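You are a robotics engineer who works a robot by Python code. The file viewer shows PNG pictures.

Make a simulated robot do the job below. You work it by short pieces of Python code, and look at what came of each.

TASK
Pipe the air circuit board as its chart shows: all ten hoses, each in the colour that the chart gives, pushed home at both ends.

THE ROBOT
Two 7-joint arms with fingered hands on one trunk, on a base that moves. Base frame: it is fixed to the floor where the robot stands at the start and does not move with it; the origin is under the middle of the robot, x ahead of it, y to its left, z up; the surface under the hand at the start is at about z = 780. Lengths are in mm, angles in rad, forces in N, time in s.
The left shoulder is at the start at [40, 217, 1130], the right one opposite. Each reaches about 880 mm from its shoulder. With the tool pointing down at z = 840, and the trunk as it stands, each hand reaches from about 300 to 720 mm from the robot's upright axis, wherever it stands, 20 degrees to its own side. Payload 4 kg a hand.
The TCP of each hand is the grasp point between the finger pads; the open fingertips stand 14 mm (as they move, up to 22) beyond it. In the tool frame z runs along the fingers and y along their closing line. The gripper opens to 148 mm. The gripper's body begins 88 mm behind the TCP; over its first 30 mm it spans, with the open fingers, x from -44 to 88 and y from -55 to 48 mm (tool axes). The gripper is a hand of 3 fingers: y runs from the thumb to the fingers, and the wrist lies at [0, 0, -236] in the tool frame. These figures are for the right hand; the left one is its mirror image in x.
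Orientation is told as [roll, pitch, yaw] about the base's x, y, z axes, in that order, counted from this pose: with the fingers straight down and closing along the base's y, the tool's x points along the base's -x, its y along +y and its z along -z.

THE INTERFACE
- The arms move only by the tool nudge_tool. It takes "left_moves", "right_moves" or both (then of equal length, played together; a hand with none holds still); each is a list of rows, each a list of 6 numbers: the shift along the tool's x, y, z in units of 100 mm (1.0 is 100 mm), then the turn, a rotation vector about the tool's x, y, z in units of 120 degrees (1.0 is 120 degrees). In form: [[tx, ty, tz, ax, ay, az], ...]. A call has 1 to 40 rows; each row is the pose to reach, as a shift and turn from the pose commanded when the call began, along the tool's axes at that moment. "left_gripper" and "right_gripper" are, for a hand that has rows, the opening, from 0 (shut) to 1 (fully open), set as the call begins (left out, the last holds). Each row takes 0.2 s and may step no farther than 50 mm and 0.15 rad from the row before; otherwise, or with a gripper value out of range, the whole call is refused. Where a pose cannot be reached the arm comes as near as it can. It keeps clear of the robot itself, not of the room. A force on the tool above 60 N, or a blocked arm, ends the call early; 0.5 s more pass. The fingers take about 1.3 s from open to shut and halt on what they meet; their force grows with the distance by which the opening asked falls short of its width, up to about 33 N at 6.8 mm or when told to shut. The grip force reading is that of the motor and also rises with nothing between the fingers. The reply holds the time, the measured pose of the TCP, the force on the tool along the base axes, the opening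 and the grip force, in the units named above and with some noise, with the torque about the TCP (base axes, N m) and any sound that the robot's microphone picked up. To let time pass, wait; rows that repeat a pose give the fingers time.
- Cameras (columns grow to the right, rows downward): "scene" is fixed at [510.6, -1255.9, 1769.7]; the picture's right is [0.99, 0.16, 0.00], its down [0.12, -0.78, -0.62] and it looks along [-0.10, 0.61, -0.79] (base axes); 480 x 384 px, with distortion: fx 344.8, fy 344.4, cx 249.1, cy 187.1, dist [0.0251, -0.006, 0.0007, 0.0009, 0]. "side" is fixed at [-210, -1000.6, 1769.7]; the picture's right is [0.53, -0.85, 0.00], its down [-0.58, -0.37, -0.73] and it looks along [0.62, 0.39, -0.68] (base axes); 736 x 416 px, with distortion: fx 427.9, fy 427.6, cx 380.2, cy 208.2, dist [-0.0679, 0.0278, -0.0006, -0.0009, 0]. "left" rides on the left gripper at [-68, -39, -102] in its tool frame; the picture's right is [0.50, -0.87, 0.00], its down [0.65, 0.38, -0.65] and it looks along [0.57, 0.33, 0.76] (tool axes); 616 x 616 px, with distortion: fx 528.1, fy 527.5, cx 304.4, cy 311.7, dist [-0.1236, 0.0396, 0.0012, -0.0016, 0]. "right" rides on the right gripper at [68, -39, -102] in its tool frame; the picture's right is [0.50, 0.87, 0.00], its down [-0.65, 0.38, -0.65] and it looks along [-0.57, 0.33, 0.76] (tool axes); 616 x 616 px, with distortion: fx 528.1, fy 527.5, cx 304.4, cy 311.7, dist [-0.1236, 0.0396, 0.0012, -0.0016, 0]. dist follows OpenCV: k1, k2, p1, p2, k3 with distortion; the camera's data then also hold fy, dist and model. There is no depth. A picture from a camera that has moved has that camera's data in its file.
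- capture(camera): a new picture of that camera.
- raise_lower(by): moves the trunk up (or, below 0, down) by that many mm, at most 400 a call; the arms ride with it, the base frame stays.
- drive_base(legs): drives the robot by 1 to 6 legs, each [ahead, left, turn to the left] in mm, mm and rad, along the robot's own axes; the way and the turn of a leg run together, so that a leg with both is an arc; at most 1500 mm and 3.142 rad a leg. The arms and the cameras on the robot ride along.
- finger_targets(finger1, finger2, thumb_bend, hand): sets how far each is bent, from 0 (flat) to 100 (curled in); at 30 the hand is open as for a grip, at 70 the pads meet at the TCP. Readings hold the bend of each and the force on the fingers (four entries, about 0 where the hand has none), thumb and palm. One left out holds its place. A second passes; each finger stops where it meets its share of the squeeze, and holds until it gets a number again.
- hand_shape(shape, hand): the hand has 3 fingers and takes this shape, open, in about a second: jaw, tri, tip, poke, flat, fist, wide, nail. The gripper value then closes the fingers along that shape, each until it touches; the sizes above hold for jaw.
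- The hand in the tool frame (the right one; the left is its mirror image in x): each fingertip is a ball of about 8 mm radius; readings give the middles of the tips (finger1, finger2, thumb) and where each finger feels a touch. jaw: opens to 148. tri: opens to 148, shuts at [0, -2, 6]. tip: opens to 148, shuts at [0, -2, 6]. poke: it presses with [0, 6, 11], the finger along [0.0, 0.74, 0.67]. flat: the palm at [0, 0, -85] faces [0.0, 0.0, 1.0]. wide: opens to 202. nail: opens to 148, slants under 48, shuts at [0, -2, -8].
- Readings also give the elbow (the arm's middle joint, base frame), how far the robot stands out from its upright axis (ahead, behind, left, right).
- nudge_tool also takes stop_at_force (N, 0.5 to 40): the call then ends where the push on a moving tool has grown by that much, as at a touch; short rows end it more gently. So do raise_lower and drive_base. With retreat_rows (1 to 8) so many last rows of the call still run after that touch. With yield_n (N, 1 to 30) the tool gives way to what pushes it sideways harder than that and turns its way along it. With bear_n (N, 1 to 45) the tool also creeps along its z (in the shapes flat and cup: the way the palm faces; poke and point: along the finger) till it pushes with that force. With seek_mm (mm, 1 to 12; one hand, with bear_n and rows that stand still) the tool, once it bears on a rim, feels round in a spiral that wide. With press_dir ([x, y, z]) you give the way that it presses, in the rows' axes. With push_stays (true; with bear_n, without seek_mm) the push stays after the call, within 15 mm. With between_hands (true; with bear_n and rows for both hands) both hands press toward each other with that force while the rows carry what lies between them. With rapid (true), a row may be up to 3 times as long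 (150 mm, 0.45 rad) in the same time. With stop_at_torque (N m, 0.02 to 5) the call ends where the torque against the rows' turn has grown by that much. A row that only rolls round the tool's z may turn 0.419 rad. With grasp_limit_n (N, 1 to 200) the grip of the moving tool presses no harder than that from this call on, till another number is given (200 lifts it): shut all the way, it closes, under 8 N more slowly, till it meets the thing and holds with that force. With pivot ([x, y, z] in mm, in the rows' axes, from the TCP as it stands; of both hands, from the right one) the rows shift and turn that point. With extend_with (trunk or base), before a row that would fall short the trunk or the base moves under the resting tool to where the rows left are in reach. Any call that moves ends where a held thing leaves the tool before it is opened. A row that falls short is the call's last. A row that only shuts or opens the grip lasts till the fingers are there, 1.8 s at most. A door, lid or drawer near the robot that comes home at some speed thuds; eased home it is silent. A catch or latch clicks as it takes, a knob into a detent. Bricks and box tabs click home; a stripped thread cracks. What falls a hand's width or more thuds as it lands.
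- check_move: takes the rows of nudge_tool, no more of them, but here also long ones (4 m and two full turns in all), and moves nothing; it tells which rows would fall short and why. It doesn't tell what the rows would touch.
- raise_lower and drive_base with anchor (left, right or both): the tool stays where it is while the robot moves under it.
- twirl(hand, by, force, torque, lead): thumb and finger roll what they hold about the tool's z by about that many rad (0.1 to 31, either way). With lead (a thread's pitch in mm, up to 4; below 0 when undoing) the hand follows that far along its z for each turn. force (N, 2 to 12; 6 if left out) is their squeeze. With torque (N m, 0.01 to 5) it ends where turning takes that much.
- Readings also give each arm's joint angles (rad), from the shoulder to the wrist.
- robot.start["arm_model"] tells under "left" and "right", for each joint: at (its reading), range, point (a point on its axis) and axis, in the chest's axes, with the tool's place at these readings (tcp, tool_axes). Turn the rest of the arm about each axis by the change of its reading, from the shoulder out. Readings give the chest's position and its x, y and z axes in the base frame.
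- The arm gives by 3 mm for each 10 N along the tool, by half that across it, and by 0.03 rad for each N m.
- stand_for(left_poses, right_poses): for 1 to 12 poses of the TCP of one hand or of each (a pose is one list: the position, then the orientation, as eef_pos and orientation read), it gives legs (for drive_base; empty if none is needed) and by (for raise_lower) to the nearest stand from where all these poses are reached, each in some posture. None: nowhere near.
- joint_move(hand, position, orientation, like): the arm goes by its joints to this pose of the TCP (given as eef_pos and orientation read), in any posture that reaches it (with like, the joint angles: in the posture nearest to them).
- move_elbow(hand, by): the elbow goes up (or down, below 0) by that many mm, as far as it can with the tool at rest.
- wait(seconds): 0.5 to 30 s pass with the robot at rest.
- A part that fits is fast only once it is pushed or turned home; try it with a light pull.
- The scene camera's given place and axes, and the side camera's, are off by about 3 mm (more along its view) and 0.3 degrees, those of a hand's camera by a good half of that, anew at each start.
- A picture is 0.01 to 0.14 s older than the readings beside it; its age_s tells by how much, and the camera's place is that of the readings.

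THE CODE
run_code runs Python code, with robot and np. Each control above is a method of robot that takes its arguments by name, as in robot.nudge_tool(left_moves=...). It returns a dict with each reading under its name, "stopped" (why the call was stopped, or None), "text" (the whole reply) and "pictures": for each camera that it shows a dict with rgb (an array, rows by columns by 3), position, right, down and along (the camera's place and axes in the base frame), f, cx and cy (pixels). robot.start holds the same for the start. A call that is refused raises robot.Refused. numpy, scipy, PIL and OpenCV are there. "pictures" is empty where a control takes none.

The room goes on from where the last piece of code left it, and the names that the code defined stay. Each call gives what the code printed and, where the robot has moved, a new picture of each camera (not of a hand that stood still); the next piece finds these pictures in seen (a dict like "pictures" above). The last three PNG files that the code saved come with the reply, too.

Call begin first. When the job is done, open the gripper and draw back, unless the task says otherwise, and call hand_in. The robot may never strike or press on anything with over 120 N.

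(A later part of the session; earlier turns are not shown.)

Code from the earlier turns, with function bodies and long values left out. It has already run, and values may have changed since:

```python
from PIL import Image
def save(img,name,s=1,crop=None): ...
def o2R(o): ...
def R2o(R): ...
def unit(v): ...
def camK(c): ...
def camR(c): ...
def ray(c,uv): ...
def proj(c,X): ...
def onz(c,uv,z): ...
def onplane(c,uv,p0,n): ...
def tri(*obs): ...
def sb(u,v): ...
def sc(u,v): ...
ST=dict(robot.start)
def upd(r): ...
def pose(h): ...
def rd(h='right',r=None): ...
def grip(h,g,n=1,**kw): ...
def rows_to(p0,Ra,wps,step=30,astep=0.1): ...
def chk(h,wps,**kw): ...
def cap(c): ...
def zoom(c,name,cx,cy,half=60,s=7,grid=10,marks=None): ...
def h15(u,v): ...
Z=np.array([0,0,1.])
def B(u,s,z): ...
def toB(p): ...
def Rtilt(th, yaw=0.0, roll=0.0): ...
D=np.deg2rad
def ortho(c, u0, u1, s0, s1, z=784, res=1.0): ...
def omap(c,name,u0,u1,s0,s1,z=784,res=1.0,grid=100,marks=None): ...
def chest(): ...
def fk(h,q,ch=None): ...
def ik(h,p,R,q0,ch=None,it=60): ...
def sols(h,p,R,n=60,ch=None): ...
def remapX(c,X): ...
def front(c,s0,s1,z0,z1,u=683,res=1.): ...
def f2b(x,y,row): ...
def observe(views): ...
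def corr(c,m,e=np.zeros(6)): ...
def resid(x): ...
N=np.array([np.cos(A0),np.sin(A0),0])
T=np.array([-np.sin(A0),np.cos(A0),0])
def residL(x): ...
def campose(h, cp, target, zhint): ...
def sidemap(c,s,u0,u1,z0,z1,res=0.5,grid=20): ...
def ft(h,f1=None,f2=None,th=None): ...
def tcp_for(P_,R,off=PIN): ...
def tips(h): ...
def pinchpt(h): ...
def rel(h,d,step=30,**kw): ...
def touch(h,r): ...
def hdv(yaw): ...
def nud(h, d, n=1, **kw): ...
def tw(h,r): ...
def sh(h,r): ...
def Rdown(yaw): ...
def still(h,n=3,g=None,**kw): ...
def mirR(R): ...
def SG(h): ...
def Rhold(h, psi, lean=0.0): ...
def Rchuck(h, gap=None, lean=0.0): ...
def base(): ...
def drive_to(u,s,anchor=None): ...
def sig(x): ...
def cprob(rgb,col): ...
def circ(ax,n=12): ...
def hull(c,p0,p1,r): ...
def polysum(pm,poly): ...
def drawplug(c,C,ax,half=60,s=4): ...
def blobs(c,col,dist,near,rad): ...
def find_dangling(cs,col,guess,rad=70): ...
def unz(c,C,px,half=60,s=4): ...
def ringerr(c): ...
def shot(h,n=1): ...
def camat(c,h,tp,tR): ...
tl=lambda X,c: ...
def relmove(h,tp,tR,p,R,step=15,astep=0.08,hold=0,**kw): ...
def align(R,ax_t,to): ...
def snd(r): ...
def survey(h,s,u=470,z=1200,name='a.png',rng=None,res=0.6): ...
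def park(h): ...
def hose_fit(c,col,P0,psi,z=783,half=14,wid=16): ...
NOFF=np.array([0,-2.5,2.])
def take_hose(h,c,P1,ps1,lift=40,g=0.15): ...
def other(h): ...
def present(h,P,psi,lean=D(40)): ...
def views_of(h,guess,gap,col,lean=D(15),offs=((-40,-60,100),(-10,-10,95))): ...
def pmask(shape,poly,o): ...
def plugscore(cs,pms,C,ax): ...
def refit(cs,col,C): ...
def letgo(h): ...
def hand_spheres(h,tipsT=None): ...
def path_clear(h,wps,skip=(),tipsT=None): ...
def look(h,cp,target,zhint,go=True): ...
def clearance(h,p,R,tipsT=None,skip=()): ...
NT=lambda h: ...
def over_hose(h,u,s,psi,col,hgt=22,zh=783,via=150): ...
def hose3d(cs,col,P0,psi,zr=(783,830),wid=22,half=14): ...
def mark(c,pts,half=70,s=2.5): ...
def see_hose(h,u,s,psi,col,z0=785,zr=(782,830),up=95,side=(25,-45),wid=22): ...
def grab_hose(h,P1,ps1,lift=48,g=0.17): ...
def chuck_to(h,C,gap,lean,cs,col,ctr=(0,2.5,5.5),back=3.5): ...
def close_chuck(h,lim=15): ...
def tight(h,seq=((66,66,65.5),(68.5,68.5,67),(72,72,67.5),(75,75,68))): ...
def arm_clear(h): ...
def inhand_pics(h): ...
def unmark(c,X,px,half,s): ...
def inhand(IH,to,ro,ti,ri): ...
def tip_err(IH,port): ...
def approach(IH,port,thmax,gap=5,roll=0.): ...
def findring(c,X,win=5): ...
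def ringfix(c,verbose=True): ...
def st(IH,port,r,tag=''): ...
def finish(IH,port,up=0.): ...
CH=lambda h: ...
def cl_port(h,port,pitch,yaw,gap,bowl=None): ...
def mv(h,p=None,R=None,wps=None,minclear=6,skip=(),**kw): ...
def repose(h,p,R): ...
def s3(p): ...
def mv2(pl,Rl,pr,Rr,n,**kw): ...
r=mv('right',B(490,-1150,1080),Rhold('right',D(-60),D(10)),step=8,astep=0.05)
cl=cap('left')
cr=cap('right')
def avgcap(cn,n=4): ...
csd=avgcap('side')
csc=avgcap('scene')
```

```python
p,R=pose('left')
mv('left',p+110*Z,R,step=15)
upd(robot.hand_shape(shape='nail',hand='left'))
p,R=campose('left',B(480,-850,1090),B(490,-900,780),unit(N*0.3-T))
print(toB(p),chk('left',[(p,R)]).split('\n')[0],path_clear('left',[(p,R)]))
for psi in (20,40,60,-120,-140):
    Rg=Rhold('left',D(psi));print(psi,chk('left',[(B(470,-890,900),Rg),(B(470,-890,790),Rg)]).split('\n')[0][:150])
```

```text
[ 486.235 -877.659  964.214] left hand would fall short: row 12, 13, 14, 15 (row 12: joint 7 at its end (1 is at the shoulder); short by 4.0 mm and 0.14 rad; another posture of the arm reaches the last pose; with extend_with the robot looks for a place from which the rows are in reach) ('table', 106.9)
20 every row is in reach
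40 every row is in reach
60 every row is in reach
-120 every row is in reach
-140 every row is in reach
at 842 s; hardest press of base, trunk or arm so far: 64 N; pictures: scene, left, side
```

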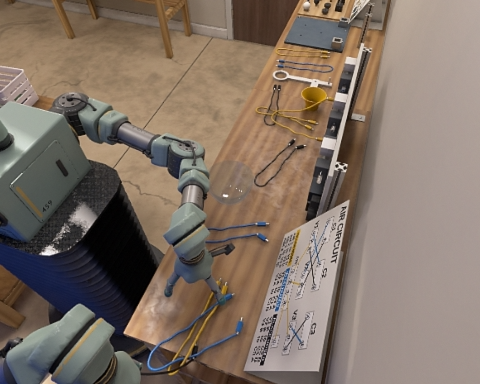

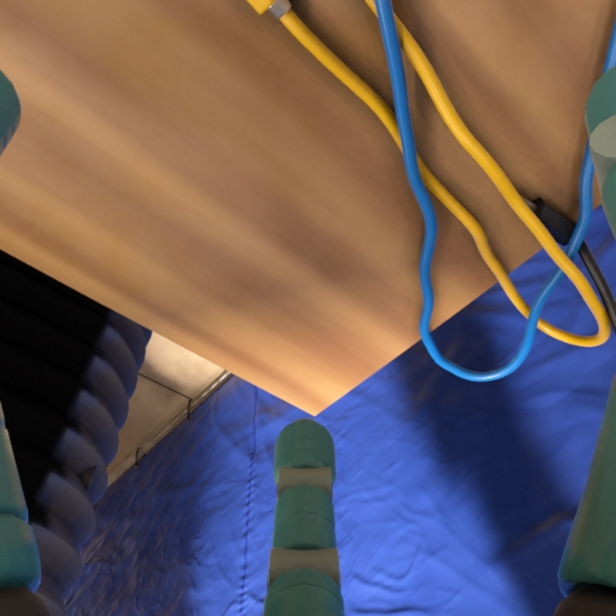

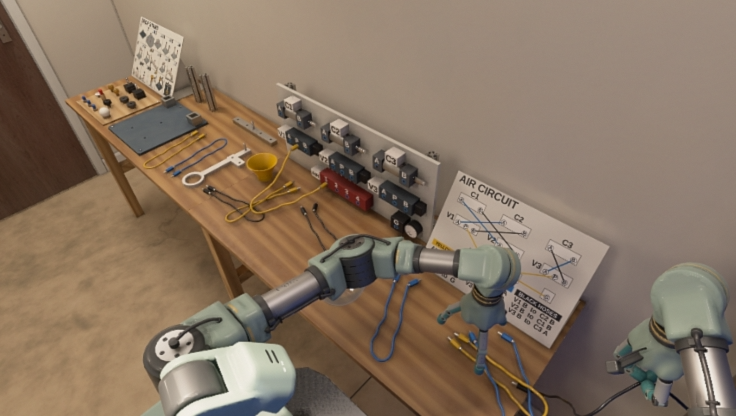

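```python
c1=shot('left')
p,R=pose('left')
mv('left',p+60*N-30*T+60*Z,R,step=15,hold=2)
c2=shot('left')
im1=omap(c1,None,330,640,-1100,-740,z=790,res=0.6,grid=50)
im2=omap(c2,None,330,640,-1100,-740,z=790,res=0.6,grid=50)
Image.fromarray(np.hstack([im1,im2])).save('a.png')
```

```text
at 844 s; hardest press of base, trunk or arm so far: 64 N; pictures: scene, left, side, a.png
```

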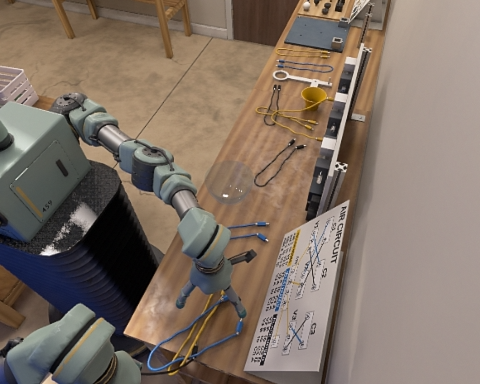

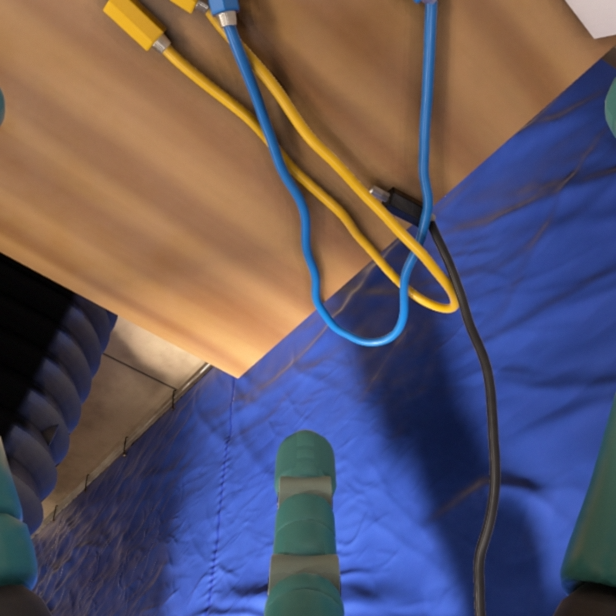

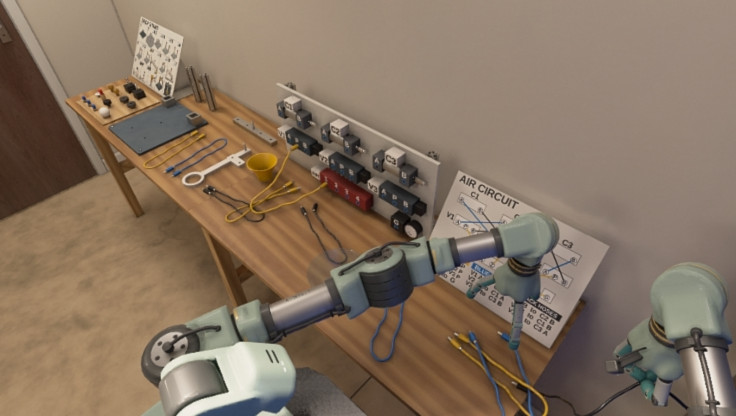

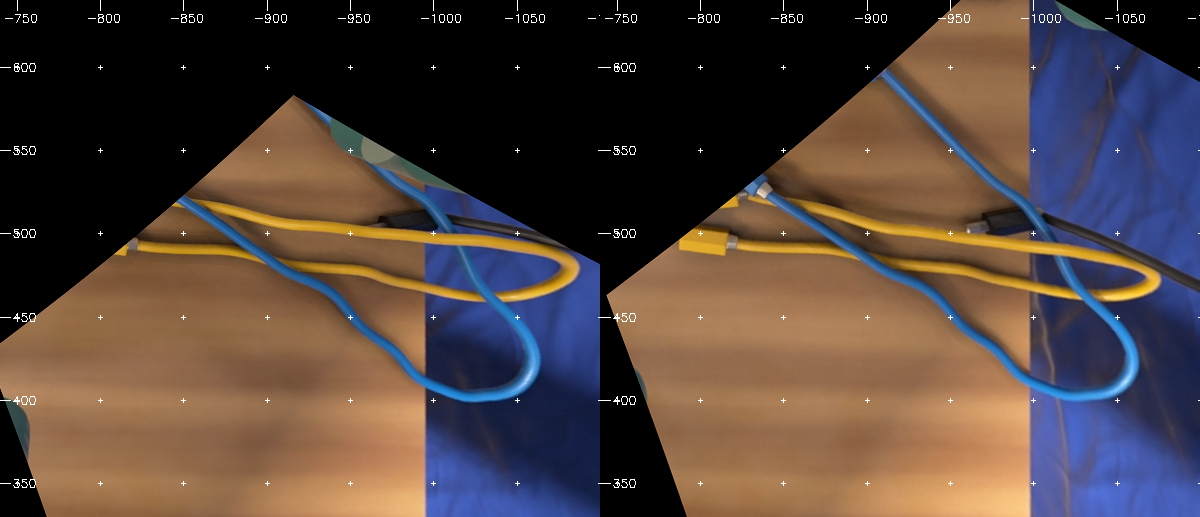

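```python
for psi in (-95,85):
    Rg=Rhold('left',D(psi));print(psi,'thumb dir (u,s)',(-Rg[:,1]@N).round(2),(-Rg[:,1]@T).round(2),chk('left',[(B(490,-842,900),Rg),(B(490,-842,790),Rg),(B(490,-720,790),Rg)]).split('\n')[0][:150])
P1,ps1,pit,q=hose3d([c1,c2],'y',B(491,-845,783),D(85),zr=(782,800),wid=8,half=10)
print(toB(P1),np.rad2deg(ps1),pit,q,NOFF)
print(ST['left_joints'] if 'left_joints' in ST else [k for k in ST if k.startswith('left')])
```

```text
-95 thumb dir (u,s) 1.0 -0.09 every row is in reach
85 thumb dir (u,s) -1.0 0.09 left hand would fall short: row 13, 14, 15, 16, 17, 18, 19, 20, 21, 22, 23, 24, 25, 26, 27 (row 13: joint 6, 7 at its end (1 is at the shoulder); shor
[ 490.174 -844.928  784.041] 86.98259631612886 0.004743068623858158 0.5132088935253175 [ 0.  -2.5  2. ]
['left_eef_pos', 'left_orientation', 'left_ft_force', 'left_torque', 'left_gripper_width', 'left_gripper_force', 'left_shape', 'left_bend', 'left_finger forces', 'left_fingertips', 'left_joint angles', 'left_elbow', 'left_mean force', "left joints allow a turn about the tool's z of", 'left hand out of reach, approached as far as the arm can', 'left_touch']
at 844 s; hardest press of base, trunk or arm so far: 64 N; pictures: scene, side
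```

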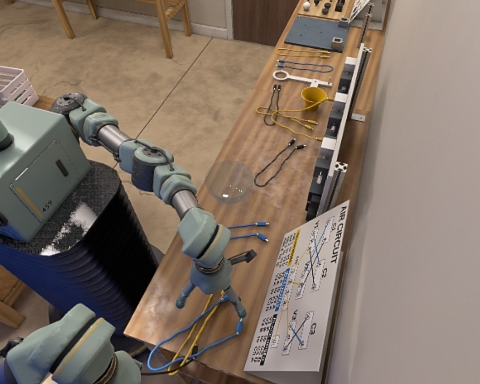

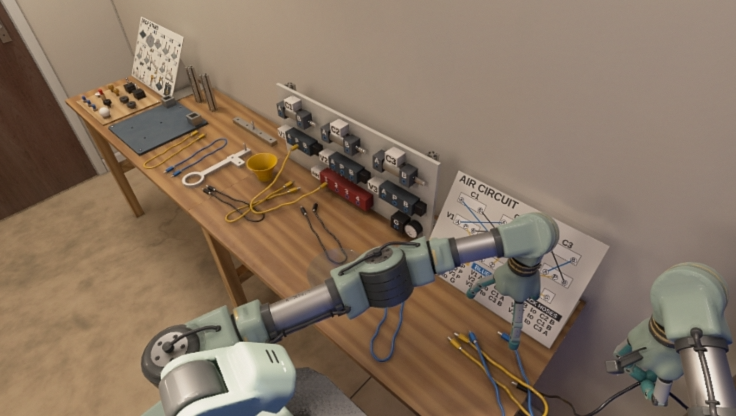

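```python
def grab2(h,P1,ps1,col,lift=48,g=0.16,high=70,go=True):
    Rg=Rhold(h,ps1);Pg=np.array([P1[0],P1[1],780.])
    air=P1[2]>787.5
    tgt=tcp_for(P1,Rg,np.array([0,-2.5,-6.])) if air else tcp_for(Pg+9*Z,Rg,NOFF)
    mv(h,tgt+high*Z,Rg)
    grip(h,g,4)
    cc=clearance(h,tgt-(0 if air else 9)*Z,Rg,skip=('table',));assert cc[1]>3,cc
    r=mv(h,tgt+14*Z,Rg,step=14,hold=1,skip=('table',),minclear=3)
    c=shot(h);P2,_,q=hose_fit(c,col,P1,ps1,z=P1[2],half=8,wid=10)
    d=(P2-P1)*[1,1,0]
    print('fine',toB(d).round(1),round(q,2))
    Image.fromarray(mark(c,[P1,P1+d],150,2)).save('b.png')
    if q>0.35 and np.linalg.norm(d)<6: tgt=tgt+d
    elif go!='force':
        print('fine look poor: not grabbing');return False
    if air:
        r=relmove(h,c['tp'],c['tR'],tgt,Rg,step=3,stop_at_force=3)
        if r['stopped']: print(r['stopped']);return False
        r=still(h,8,g=0,grasp_limit_n=5)
    else:
        relmove(h,c['tp'],c['tR'],tgt+2*Z,Rg,step=6)
        r=nud(h,-18*Z,9,stop_at_force=3);z=pose(h)[0][2]
        if z>785.5: print('did not reach the table',z);return False
        r=still(h,8,g=0,bear_n=3,grasp_limit_n=5)
    print('shut w',ST[h+'_gripper_width'],ST[h+'_bend'],'z',pose(h)[0][2].round(1))
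    r=nud(h,lift*Z,max(2,int(lift/8)))
    print('lifted w',ST[h+'_gripper_width'],r['stopped'],snd(r))
    return True
ok=grab2('left',P1,D(-93),'y',lift=10,g=0.14)
```

```text
fine [-0.4  0.  -0. ] 0.82
did not reach the table 786.0
at 853 s; hardest press of base, trunk or arm so far: 64 N; pictures: scene, left, side, b.png
```

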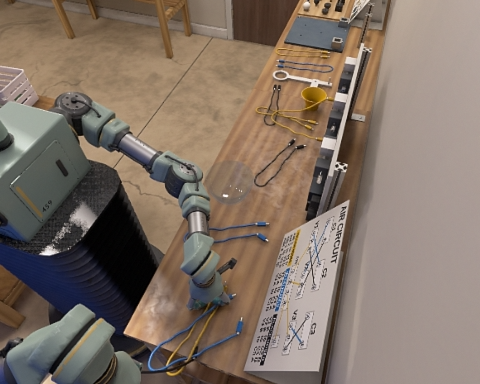

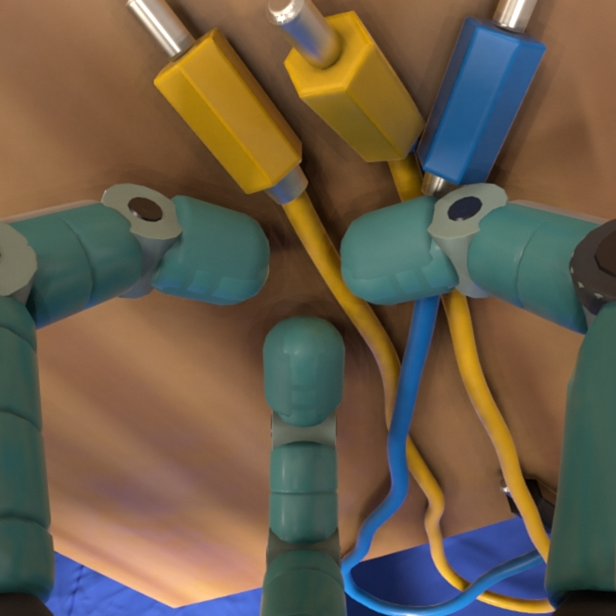

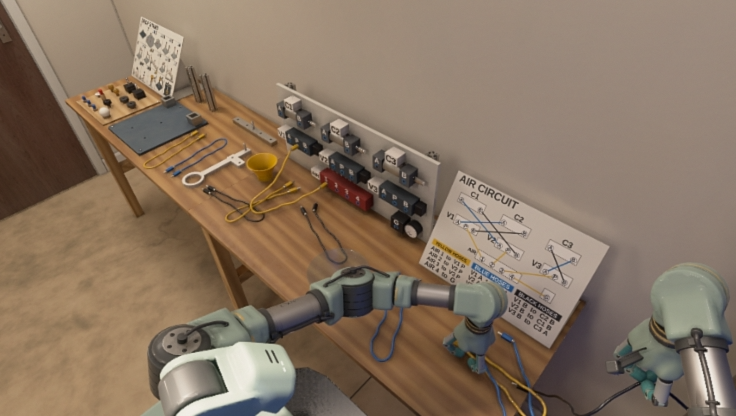

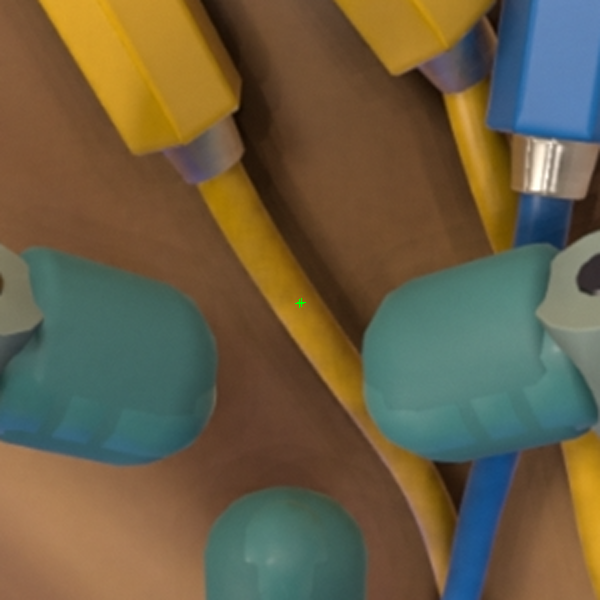

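```python
r=still('left',8,g=0,bear_n=3,grasp_limit_n=5)
print('shut w',ST['left_gripper_width'],ST['left_bend'],'z',pose('left')[0][2].round(1))
r=nud('left',12*Z,3)
print('lifted w',ST['left_gripper_width'],r['stopped'],snd(r))
```

```text
shut w 0.0 [75.0, 75.0, 63.0] z 786.6
lifted w 0.0 None []
at 856 s; hardest press of base, trunk or arm so far: 64 N; pictures: scene, left, side
```

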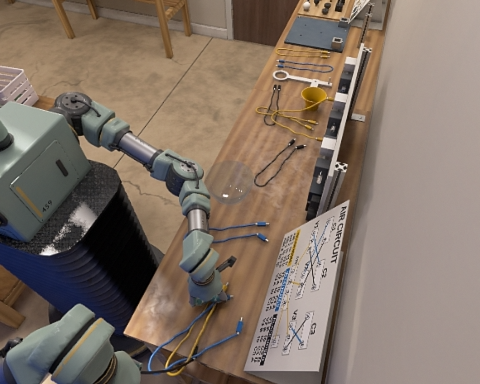

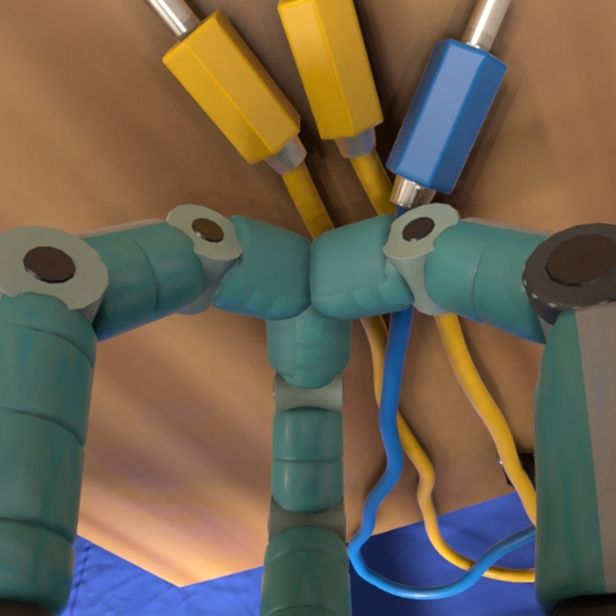

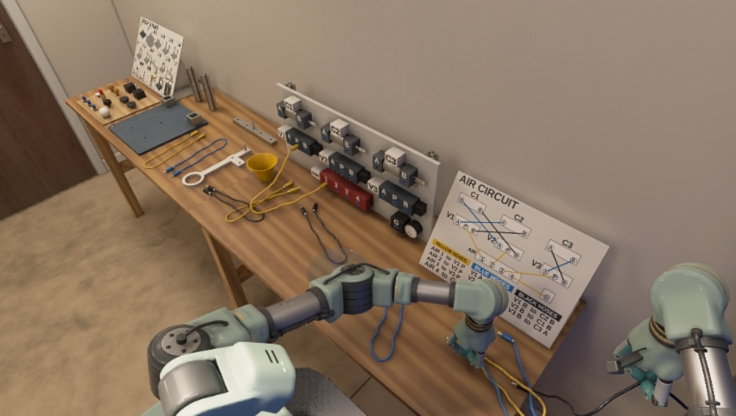

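```python
h='left'
p,R=pose(h);mv(h,p+55*Z,R,step=15,skip=('table',))
grip(h,0.33,4)
Rg=Rhold(h,D(-95))
tgt=tcp_for(B(502,-866,789),Rg,NOFF)
mv(h,tgt+22*Z,Rg,step=12,hold=1,skip=('table',))
c=shot(h)
omap(c,'a.png',440,580,-940,-780,z=786,res=0.2,grid=20,marks=[toB(t) for t in tips(h)] if True else None)
print([toB(t).round(1) for t in tips(h)])
```

```text
[array([ 617.6, -743. ,  821. ]), array([ 621.7, -798.7,  819.1]), array([ 667.1, -766.6,  821. ])]
at 861 s; hardest press of base, trunk or arm so far: 64 N; pictures: scene, left, side, a.png
```

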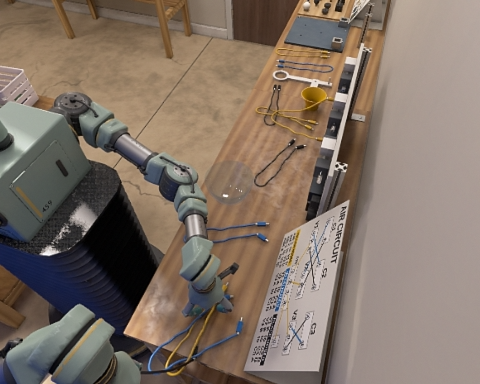

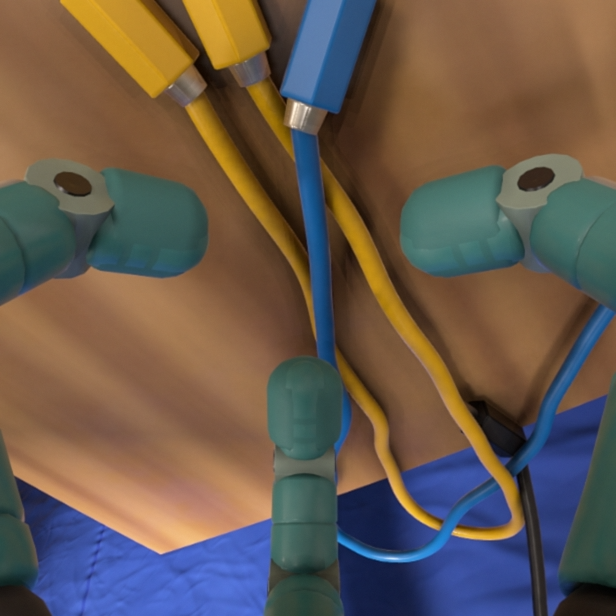

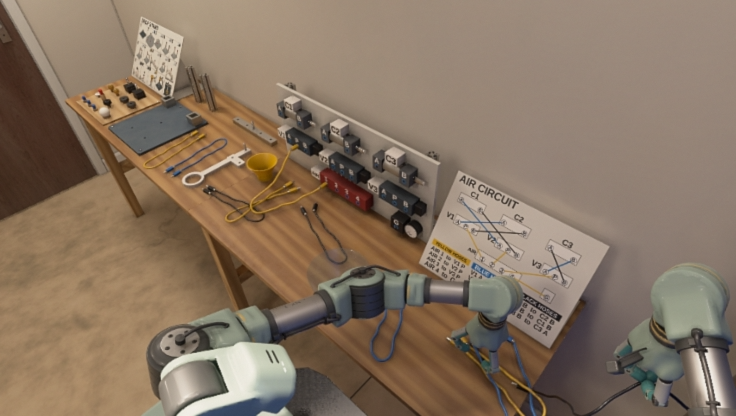

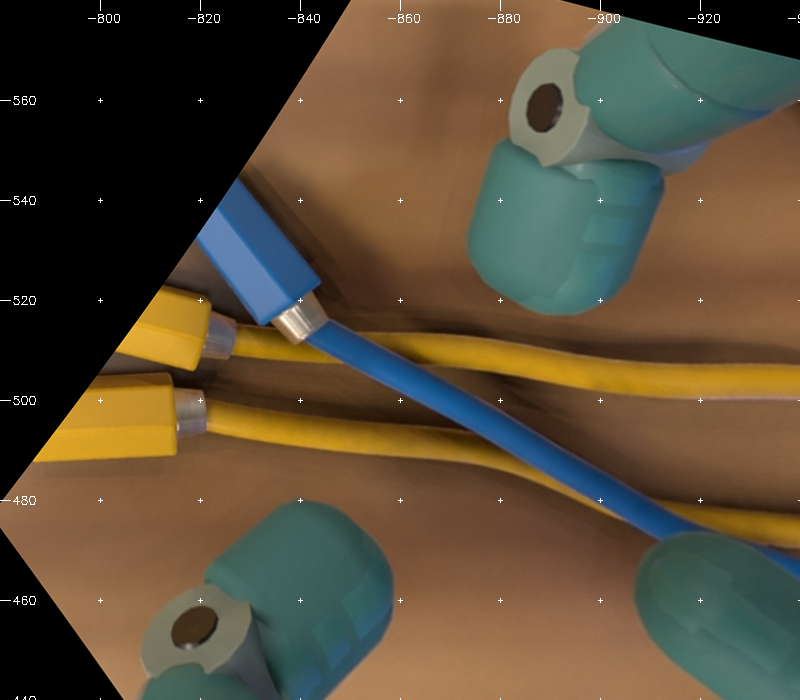

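```python
grip(h,0.38,4)
Rg=Rhold(h,D(-107))
tgt=tcp_for(B(498,-866,789),Rg,NOFF)
mv(h,tgt+18*Z,Rg,step=12,hold=1,skip=('table',))
c=shot(h)
tp_=np.array(tips(h));print(tp_.round(1))
omap(c,'a.png',440,580,-940,-780,z=786,res=0.2,grid=20,marks=tp_)
```

```text
[[ 487.9 -831.1  814.4]
 [ 468.9 -891.2  813.9]
 [ 530.8 -875.9  813.9]]
at 863 s; hardest press of base, trunk or arm so far: 64 N; pictures: scene, left, side, a.png
```

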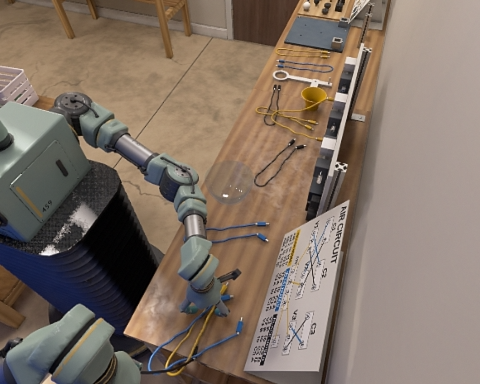

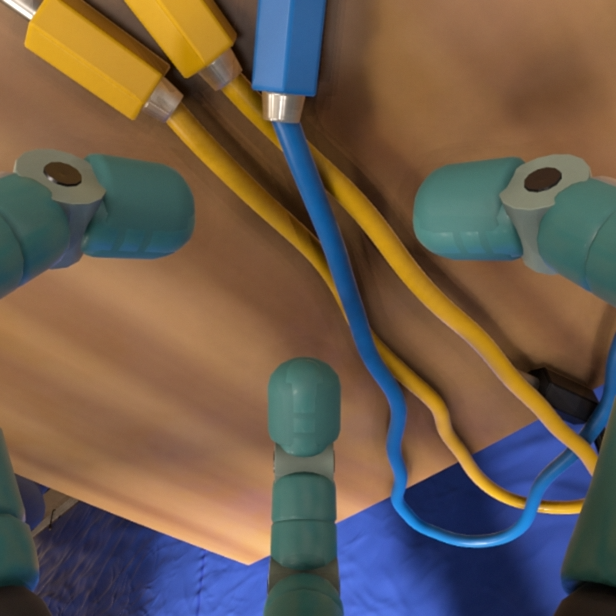

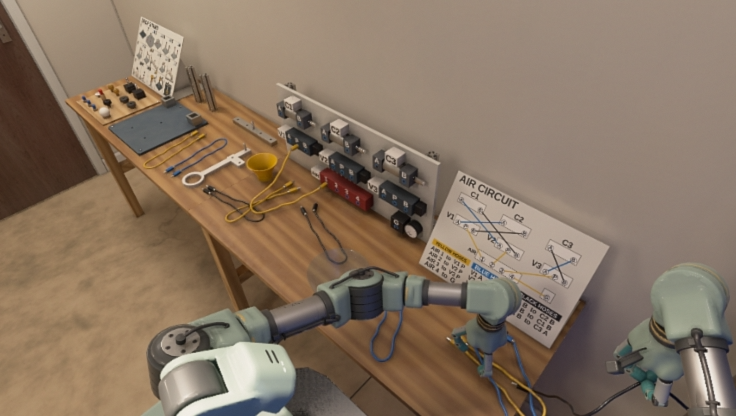

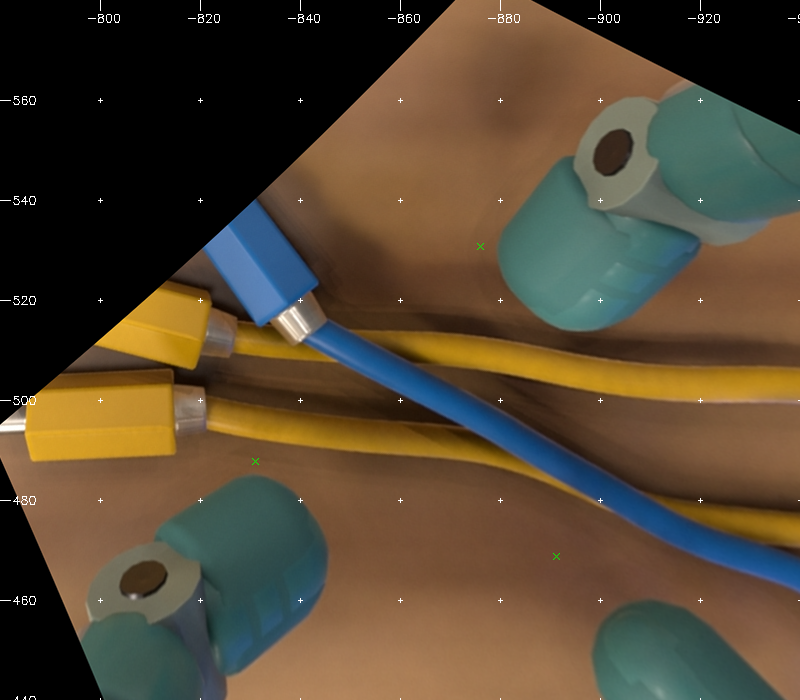

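```python
nud(h,-6*N,2)
r=nud(h,-34*Z,17,stop_at_force=3);print(pose(h)[0][2],r['stopped'],np.array(tips(h)).round(1))
r=still(h,9,g=0,bear_n=3,grasp_limit_n=6)
print('shut w',ST['left_gripper_width'],ST['left_bend'],'z',pose('left')[0][2].round(1))
r=nud('left',12*Z,3)
print('lifted w',ST['left_gripper_width'],r['stopped'],snd(r))
```

```text
785.8 stopped in row 15 (left hand): the force on the tool changed by as much as was asked; the commanded pose now lies on the row's line, as far along as the tool got [[ 483.4 -831.8  789.8]
 [ 464.6 -892.   789.4]
 [ 526.4 -878.4  789.8]]
shut w 9.5 [73.0, 73.0, 59.0] z 782.1
lifted w 9.5 stopped in row 3 (left hand): the held thing left the tool; the commanded pose is now the measured one []
at 872 s; hardest press of base, trunk or arm so far: 64 N; pictures: scene, left, side
```

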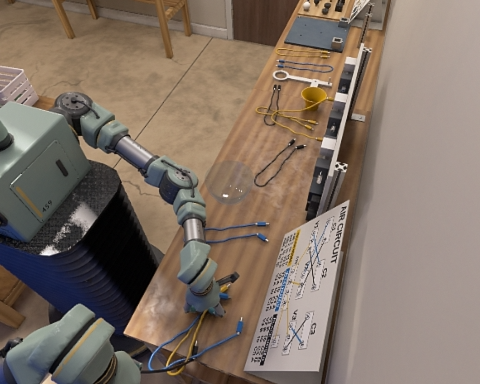

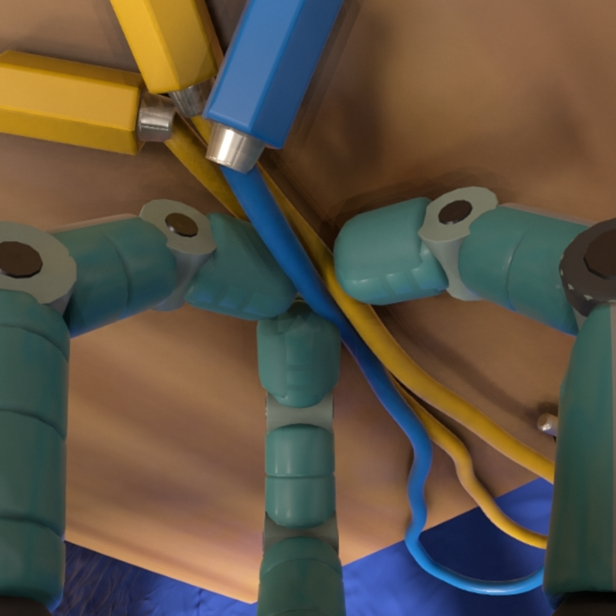

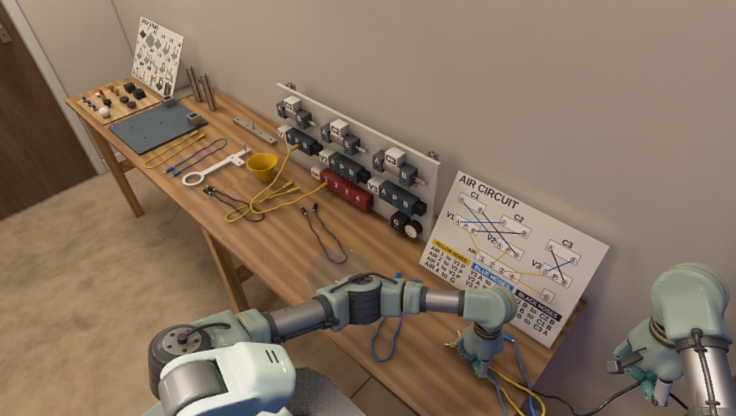

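```python
r=nud(h,60*T+3*Z,10)
print(ST['left_gripper_width'],r['stopped'],snd(r))
if not r['stopped']:
    r=nud(h,55*T,10);print(ST['left_gripper_width'],r['stopped'],snd(r))
save(avgcap('scene')['rgb'],'c.png',7,crop=(120,230,280,384))
```

```text
9.2 None []
9.7 None []
at 880 s; hardest press of base, trunk or arm so far: 64 N; pictures: scene, left, side, c.png
```

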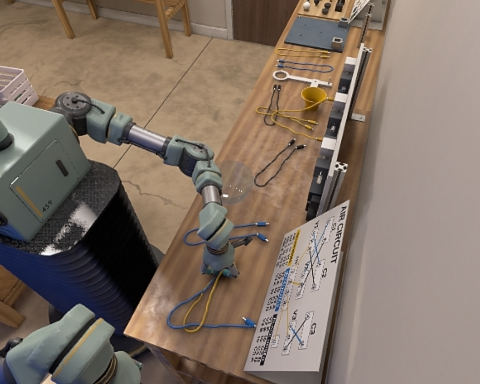

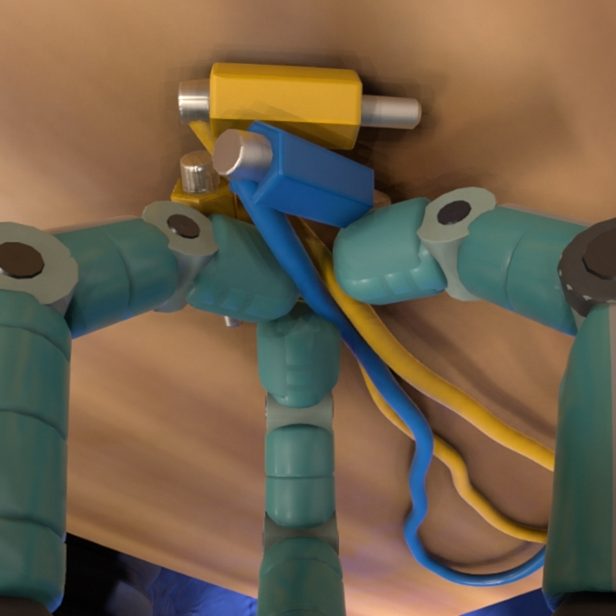

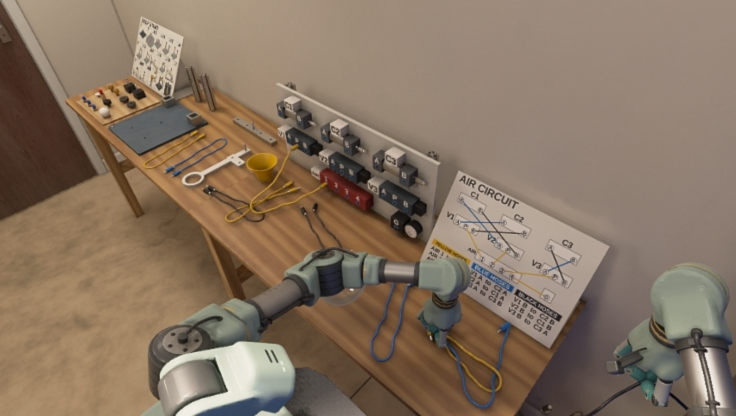

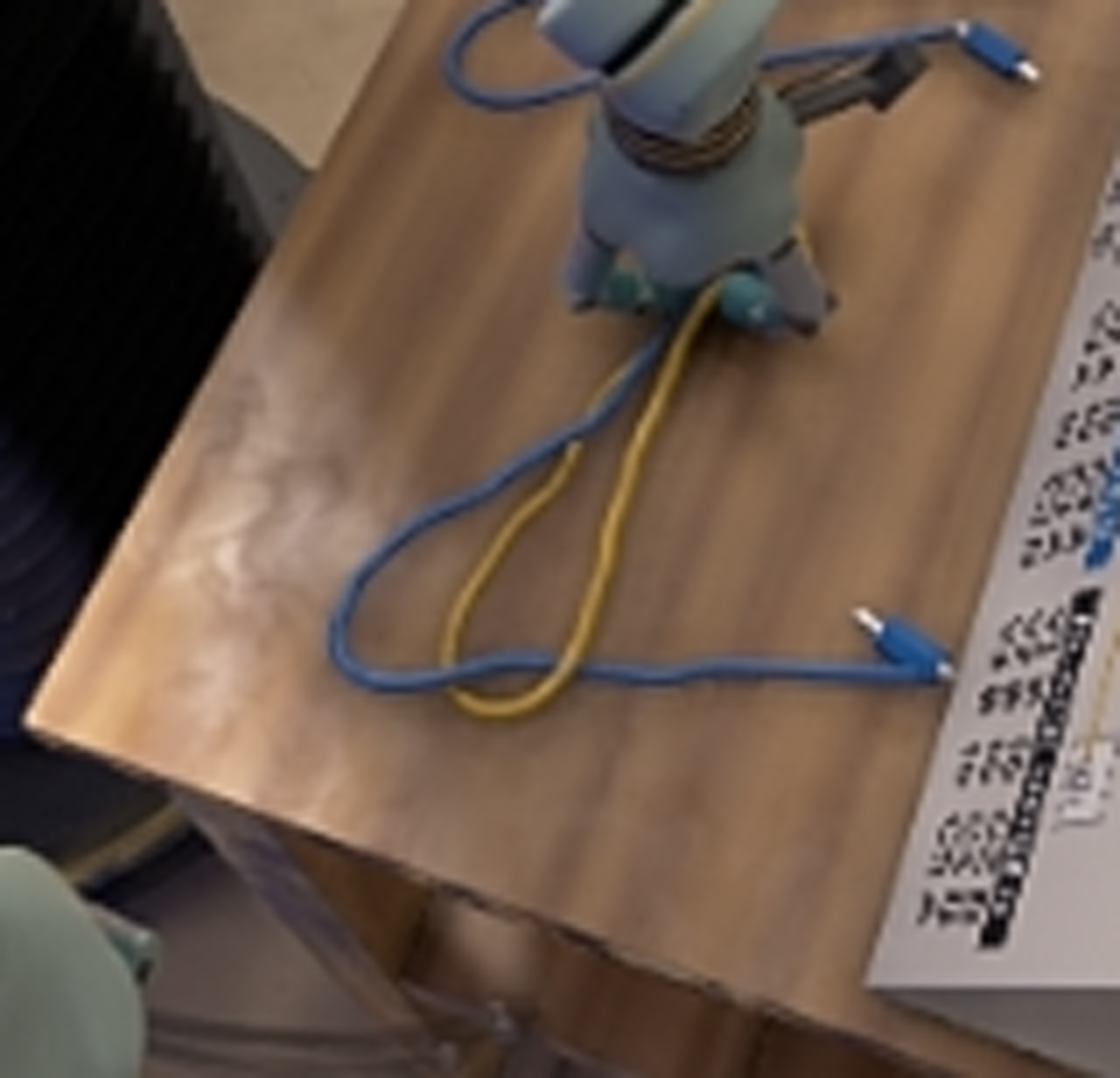

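```python
r=nud(h,-7*Z,3,stop_at_force=2)
grip(h,0.42,5)
r=nud(h,20*Z,4);r=nud(h,130*Z,8)
p,R=pose(h)
mv(h,B(470,-760,1020),Rhold(h,D(-110)),hold=2)
c=shot(h)
omap(c,'a.png',290,680,-1050,-650,z=786,res=0.5,grid=50)
print(ST['right_gripper_width'])
```

```text
0.3
at 890 s; hardest press of base, trunk or arm so far: 64 N; pictures: scene, left, side, a.png
```

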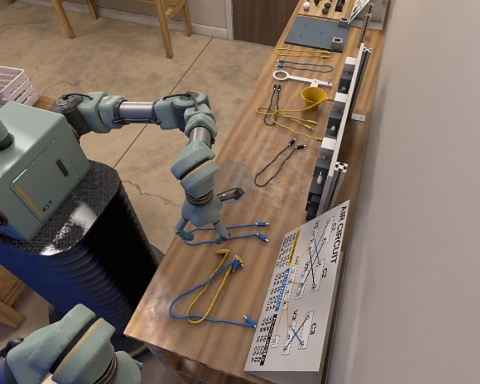

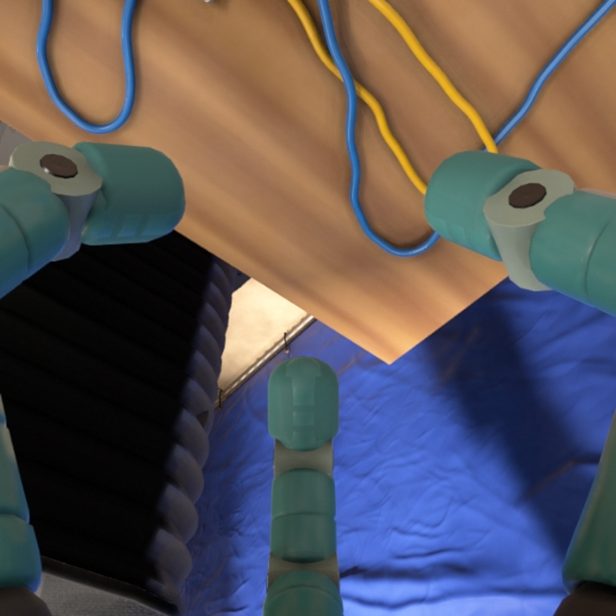

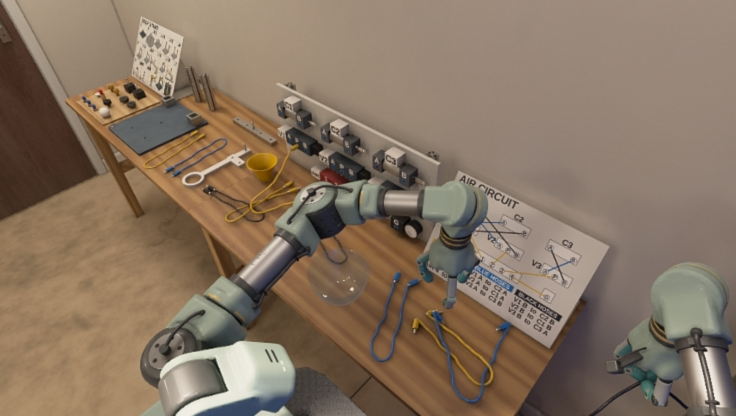

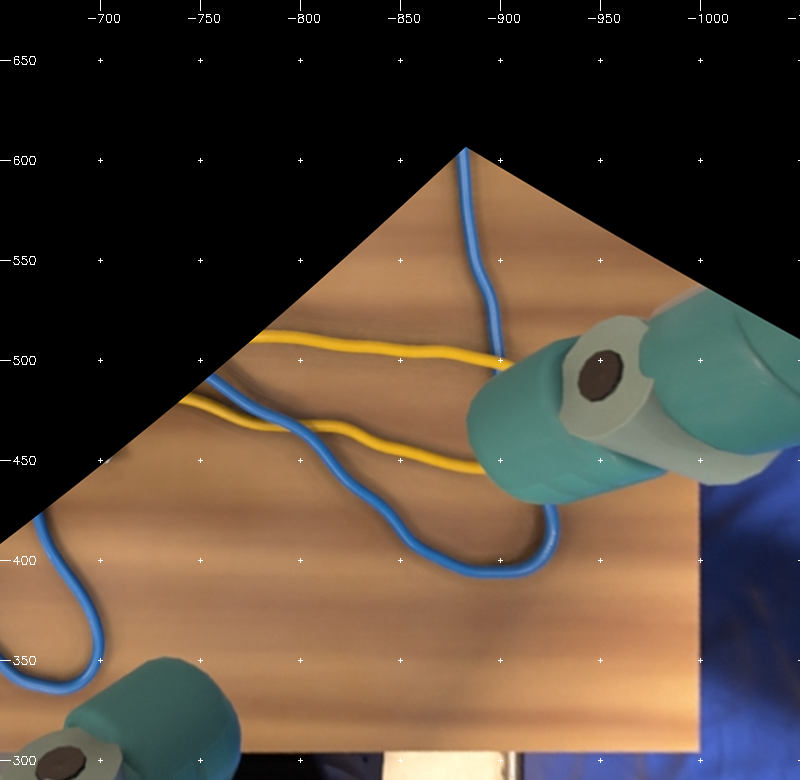

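```python
print({k:v for k,v in ST.items() if not k.startswith('left') and not k.startswith('right') and k not in('pictures','text')})
upd(robot.hand_shape(shape='jaw',hand='left'))
r=upd(robot.raise_lower(by=140));print(r['text'][:300])
save(avgcap('side')['rgb'],'b.png',4,crop=(436,166,736,416))
for h in ('left','right'): print(h,toB(pose(h)[0]).round(1),toB(ST[h+'_elbow']).round())
```

```text
{'stopped': None, 't': 890.2, 'trunk travel left (down, up)': [-284.0, 222.0], 'robot x, y, heading': [-192.6, -759.4, -0.18], 'stands out': [613.0, 276.0, 333.0, 524.0], 'chest position': [-182.9, -759.8, 1113.8], 'chest axes': [[0.9841, -0.1775, -0.0052], [0.1775, 0.9841, 0.0012], [0.0049, -0.0021, 1.0]], 'arm_model': {'left': {'at': [2.14134, 0.04084, -1.55003, 1.28212, -1.80729, 2.19789, -1.0458], 'range': [[-1.15192, 2.96706], [-0.40143, 2.56563], [-2.56563, 2.56563], [0.03491, 2.51327], [-2.86234, 2.86234], [-2.86234, 2.86234], [-3.00197, 3.00197]], 'point': [[35.6, 148.5, 0.7], [35.6, 218.7, 0.6], [127.6, 223.3, 60.0], [342.7, 204.0, 200.0], [389.9, 129.7, 232.6], [439.1, -49.0, 269.3], [439.5, -49.1, 214.3]], 'axis': [[0.0, -1.0, 0.0019], [-0.5433, 0.0016, 0.8395], [-0.8388, -0.0418, -0.5428], [0.5439, -0.0224, -0.8389], [-0.2608, 0.9456, -0.1943], [0.4306, 0.7507, 0.501], [-0.0069, 0.0028, 1.0]], 'slides': [False, False, False, False, False, False, False], 'tcp': [440.8, -49.6, 33.6], 'tool_axes': [[-1.0, 0.0, -0.0069], [0.0001, 1.0, -0.0028], [0.0069, -0.0028, -1.0]]}, 'right': {'at': [-0.20019, 2.45236, 0.29322, 1.29311, -1.51041, 2.2033, 0.83444], 'range': [[-1.15192, 2.96706], [-0.40143, 2.56563], [-2.56563, 2.56563], [0.03491, 2.51327], [-2.86234, 2.86234], [-2.86234, 2.86234], [-3.00197, 3.00197]], 'point': [[35.6, -144.3, 1.2], [35.6, -214.4, 1.4], [52.1, -283.9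, 84.4], [119.9, -439.4, 278.1], [203.2, -456.0, 317.9], [388.1, -448.4, 355.9], [388.6, -448.5, 300.9]], 'axis': [[0.0, -1.0, 0.0019], [-0.9808, 0.0004, 0.1951], [0.1505, -0.6345, 0.7581], [-0.1647, 0.7401, 0.6521], [0.9787, 0.0405, 0.2012], [0.5868, 0.6391, -0.4972], [0.0083, -0.0029, -1.0]], 'slides': [False, False, False, False, False, False, False], 'tcp': [390.1, -449.1, 120.2], 'tool_axes': [[-1.0, 0.0016, -0.0083], [0.0017, 1.0, -0.0029], [0.0083, -0.0029, -1.0]]}}, 'stopped in row 14 (right hand)': "the force on the tool changed by as much as was asked; the commanded pose now lies on the row's line, as far along as the tool got", 'stopped in row 2 (right hand)': 'the held thing left the tool; the commanded pose is now the measured one', 'stopped in row 12 (right hand)': "the force on the tool changed by as much as was asked; the commanded pose now lies on the row's line, as far along as the tool got", 'stopped in row 5 (right hand)': 'the arm was blocked (forearm on something outside); the commanded pose is now the measured one', 'stopped in row 8 (right hand)': "the force on the tool changed by as much as was asked; the commanded pose now lies on the row's line, as far along as the tool got", 'stopped in row 10 (right hand)': "the force on the tool changed by as much as was asked; the commanded pose now lies on the row's line, as far along as the tool got", 'heard': 'snap', 'stopped in row 8 (left hand)': "the force on the tool changed by as much as was asked; the commanded pose now lies on the row's line, as far along as the tool got", 'stopped in row 20 (right hand)': "the force on the tool changed by as much as was asked; the commanded pose now lies on the row's line, as far along as the tool got", 'stopped in row 13 (right hand)': "the force on the tool changed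 by as much as was asked; the commanded pose now lies on the row's line, as far along as the tool got", 'stopped in row 9 (right hand)': "the force on the tool changed by as much as was asked; the commanded pose now lies on the row's line, as far along as the tool got", 'stopped in row 4 (left hand)': "the force on the tool changed by as much as was asked; the commanded pose now lies on the row's line, as far along as the tool got", 'stopped in row 19 (left hand)': "the force on the tool changed by as much as was asked; the commanded pose now lies on the row's line, as far along as the tool got", 'the right forearm leant on something, up to 37 N': '', 'the right forearm leant on something, up to 67 N': '', 'hardest press of base, trunk or arm so far': '64 N', 'stops so far': 2, 'the right forearm leant on something, up to 39 N': '', 'stopped (right hand)': 'the arm was blocked (forearm on something outside); the commanded pose is now the measured one', 'the right forearm leant on something, up to 42 N': '', 'stopped in row 7 (left hand)': "the force on the tool changed by as much as was asked; the commanded pose now lies on the row's line, as far along as the tool got", 'stopped in row 15 (left hand)': "the force on the tool changed by as much as was asked; the commanded pose now lies on the row's line, as far along as the tool got", 'stopped in row 3 (left hand)': "the force on the tool changed by as much as was asked; the commanded pose now lies on the row's line, as far along as the tool got"}
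t: 895.8
left_eef_pos: [336.3, -827.9, 1159.4]
left_orientation: [0.002, 0.002, 1.05]
left_ft_force: [0.2, -0.4, -0.7]
left_torque: [-0.02, 0.04, 0.03]
left_gripper_width: 146.9
left_gripper_force: 0.1
left_shape: jaw
left_bend: [30.0, 30.0, 31.0]
left_finger forces: [0.0, 0.0, 0.0, 0.1, 0.0, 0.1]
l
left [ 468.9 -760.7 1159.4] [ 343. -520. 1321.]
right [  490.6 -1151.   1218.8] [  232. -1236.  1365.]
at 896 s; hardest press of base, trunk or arm so far: 64 N; pictures: scene, right, left, side, b.png
```

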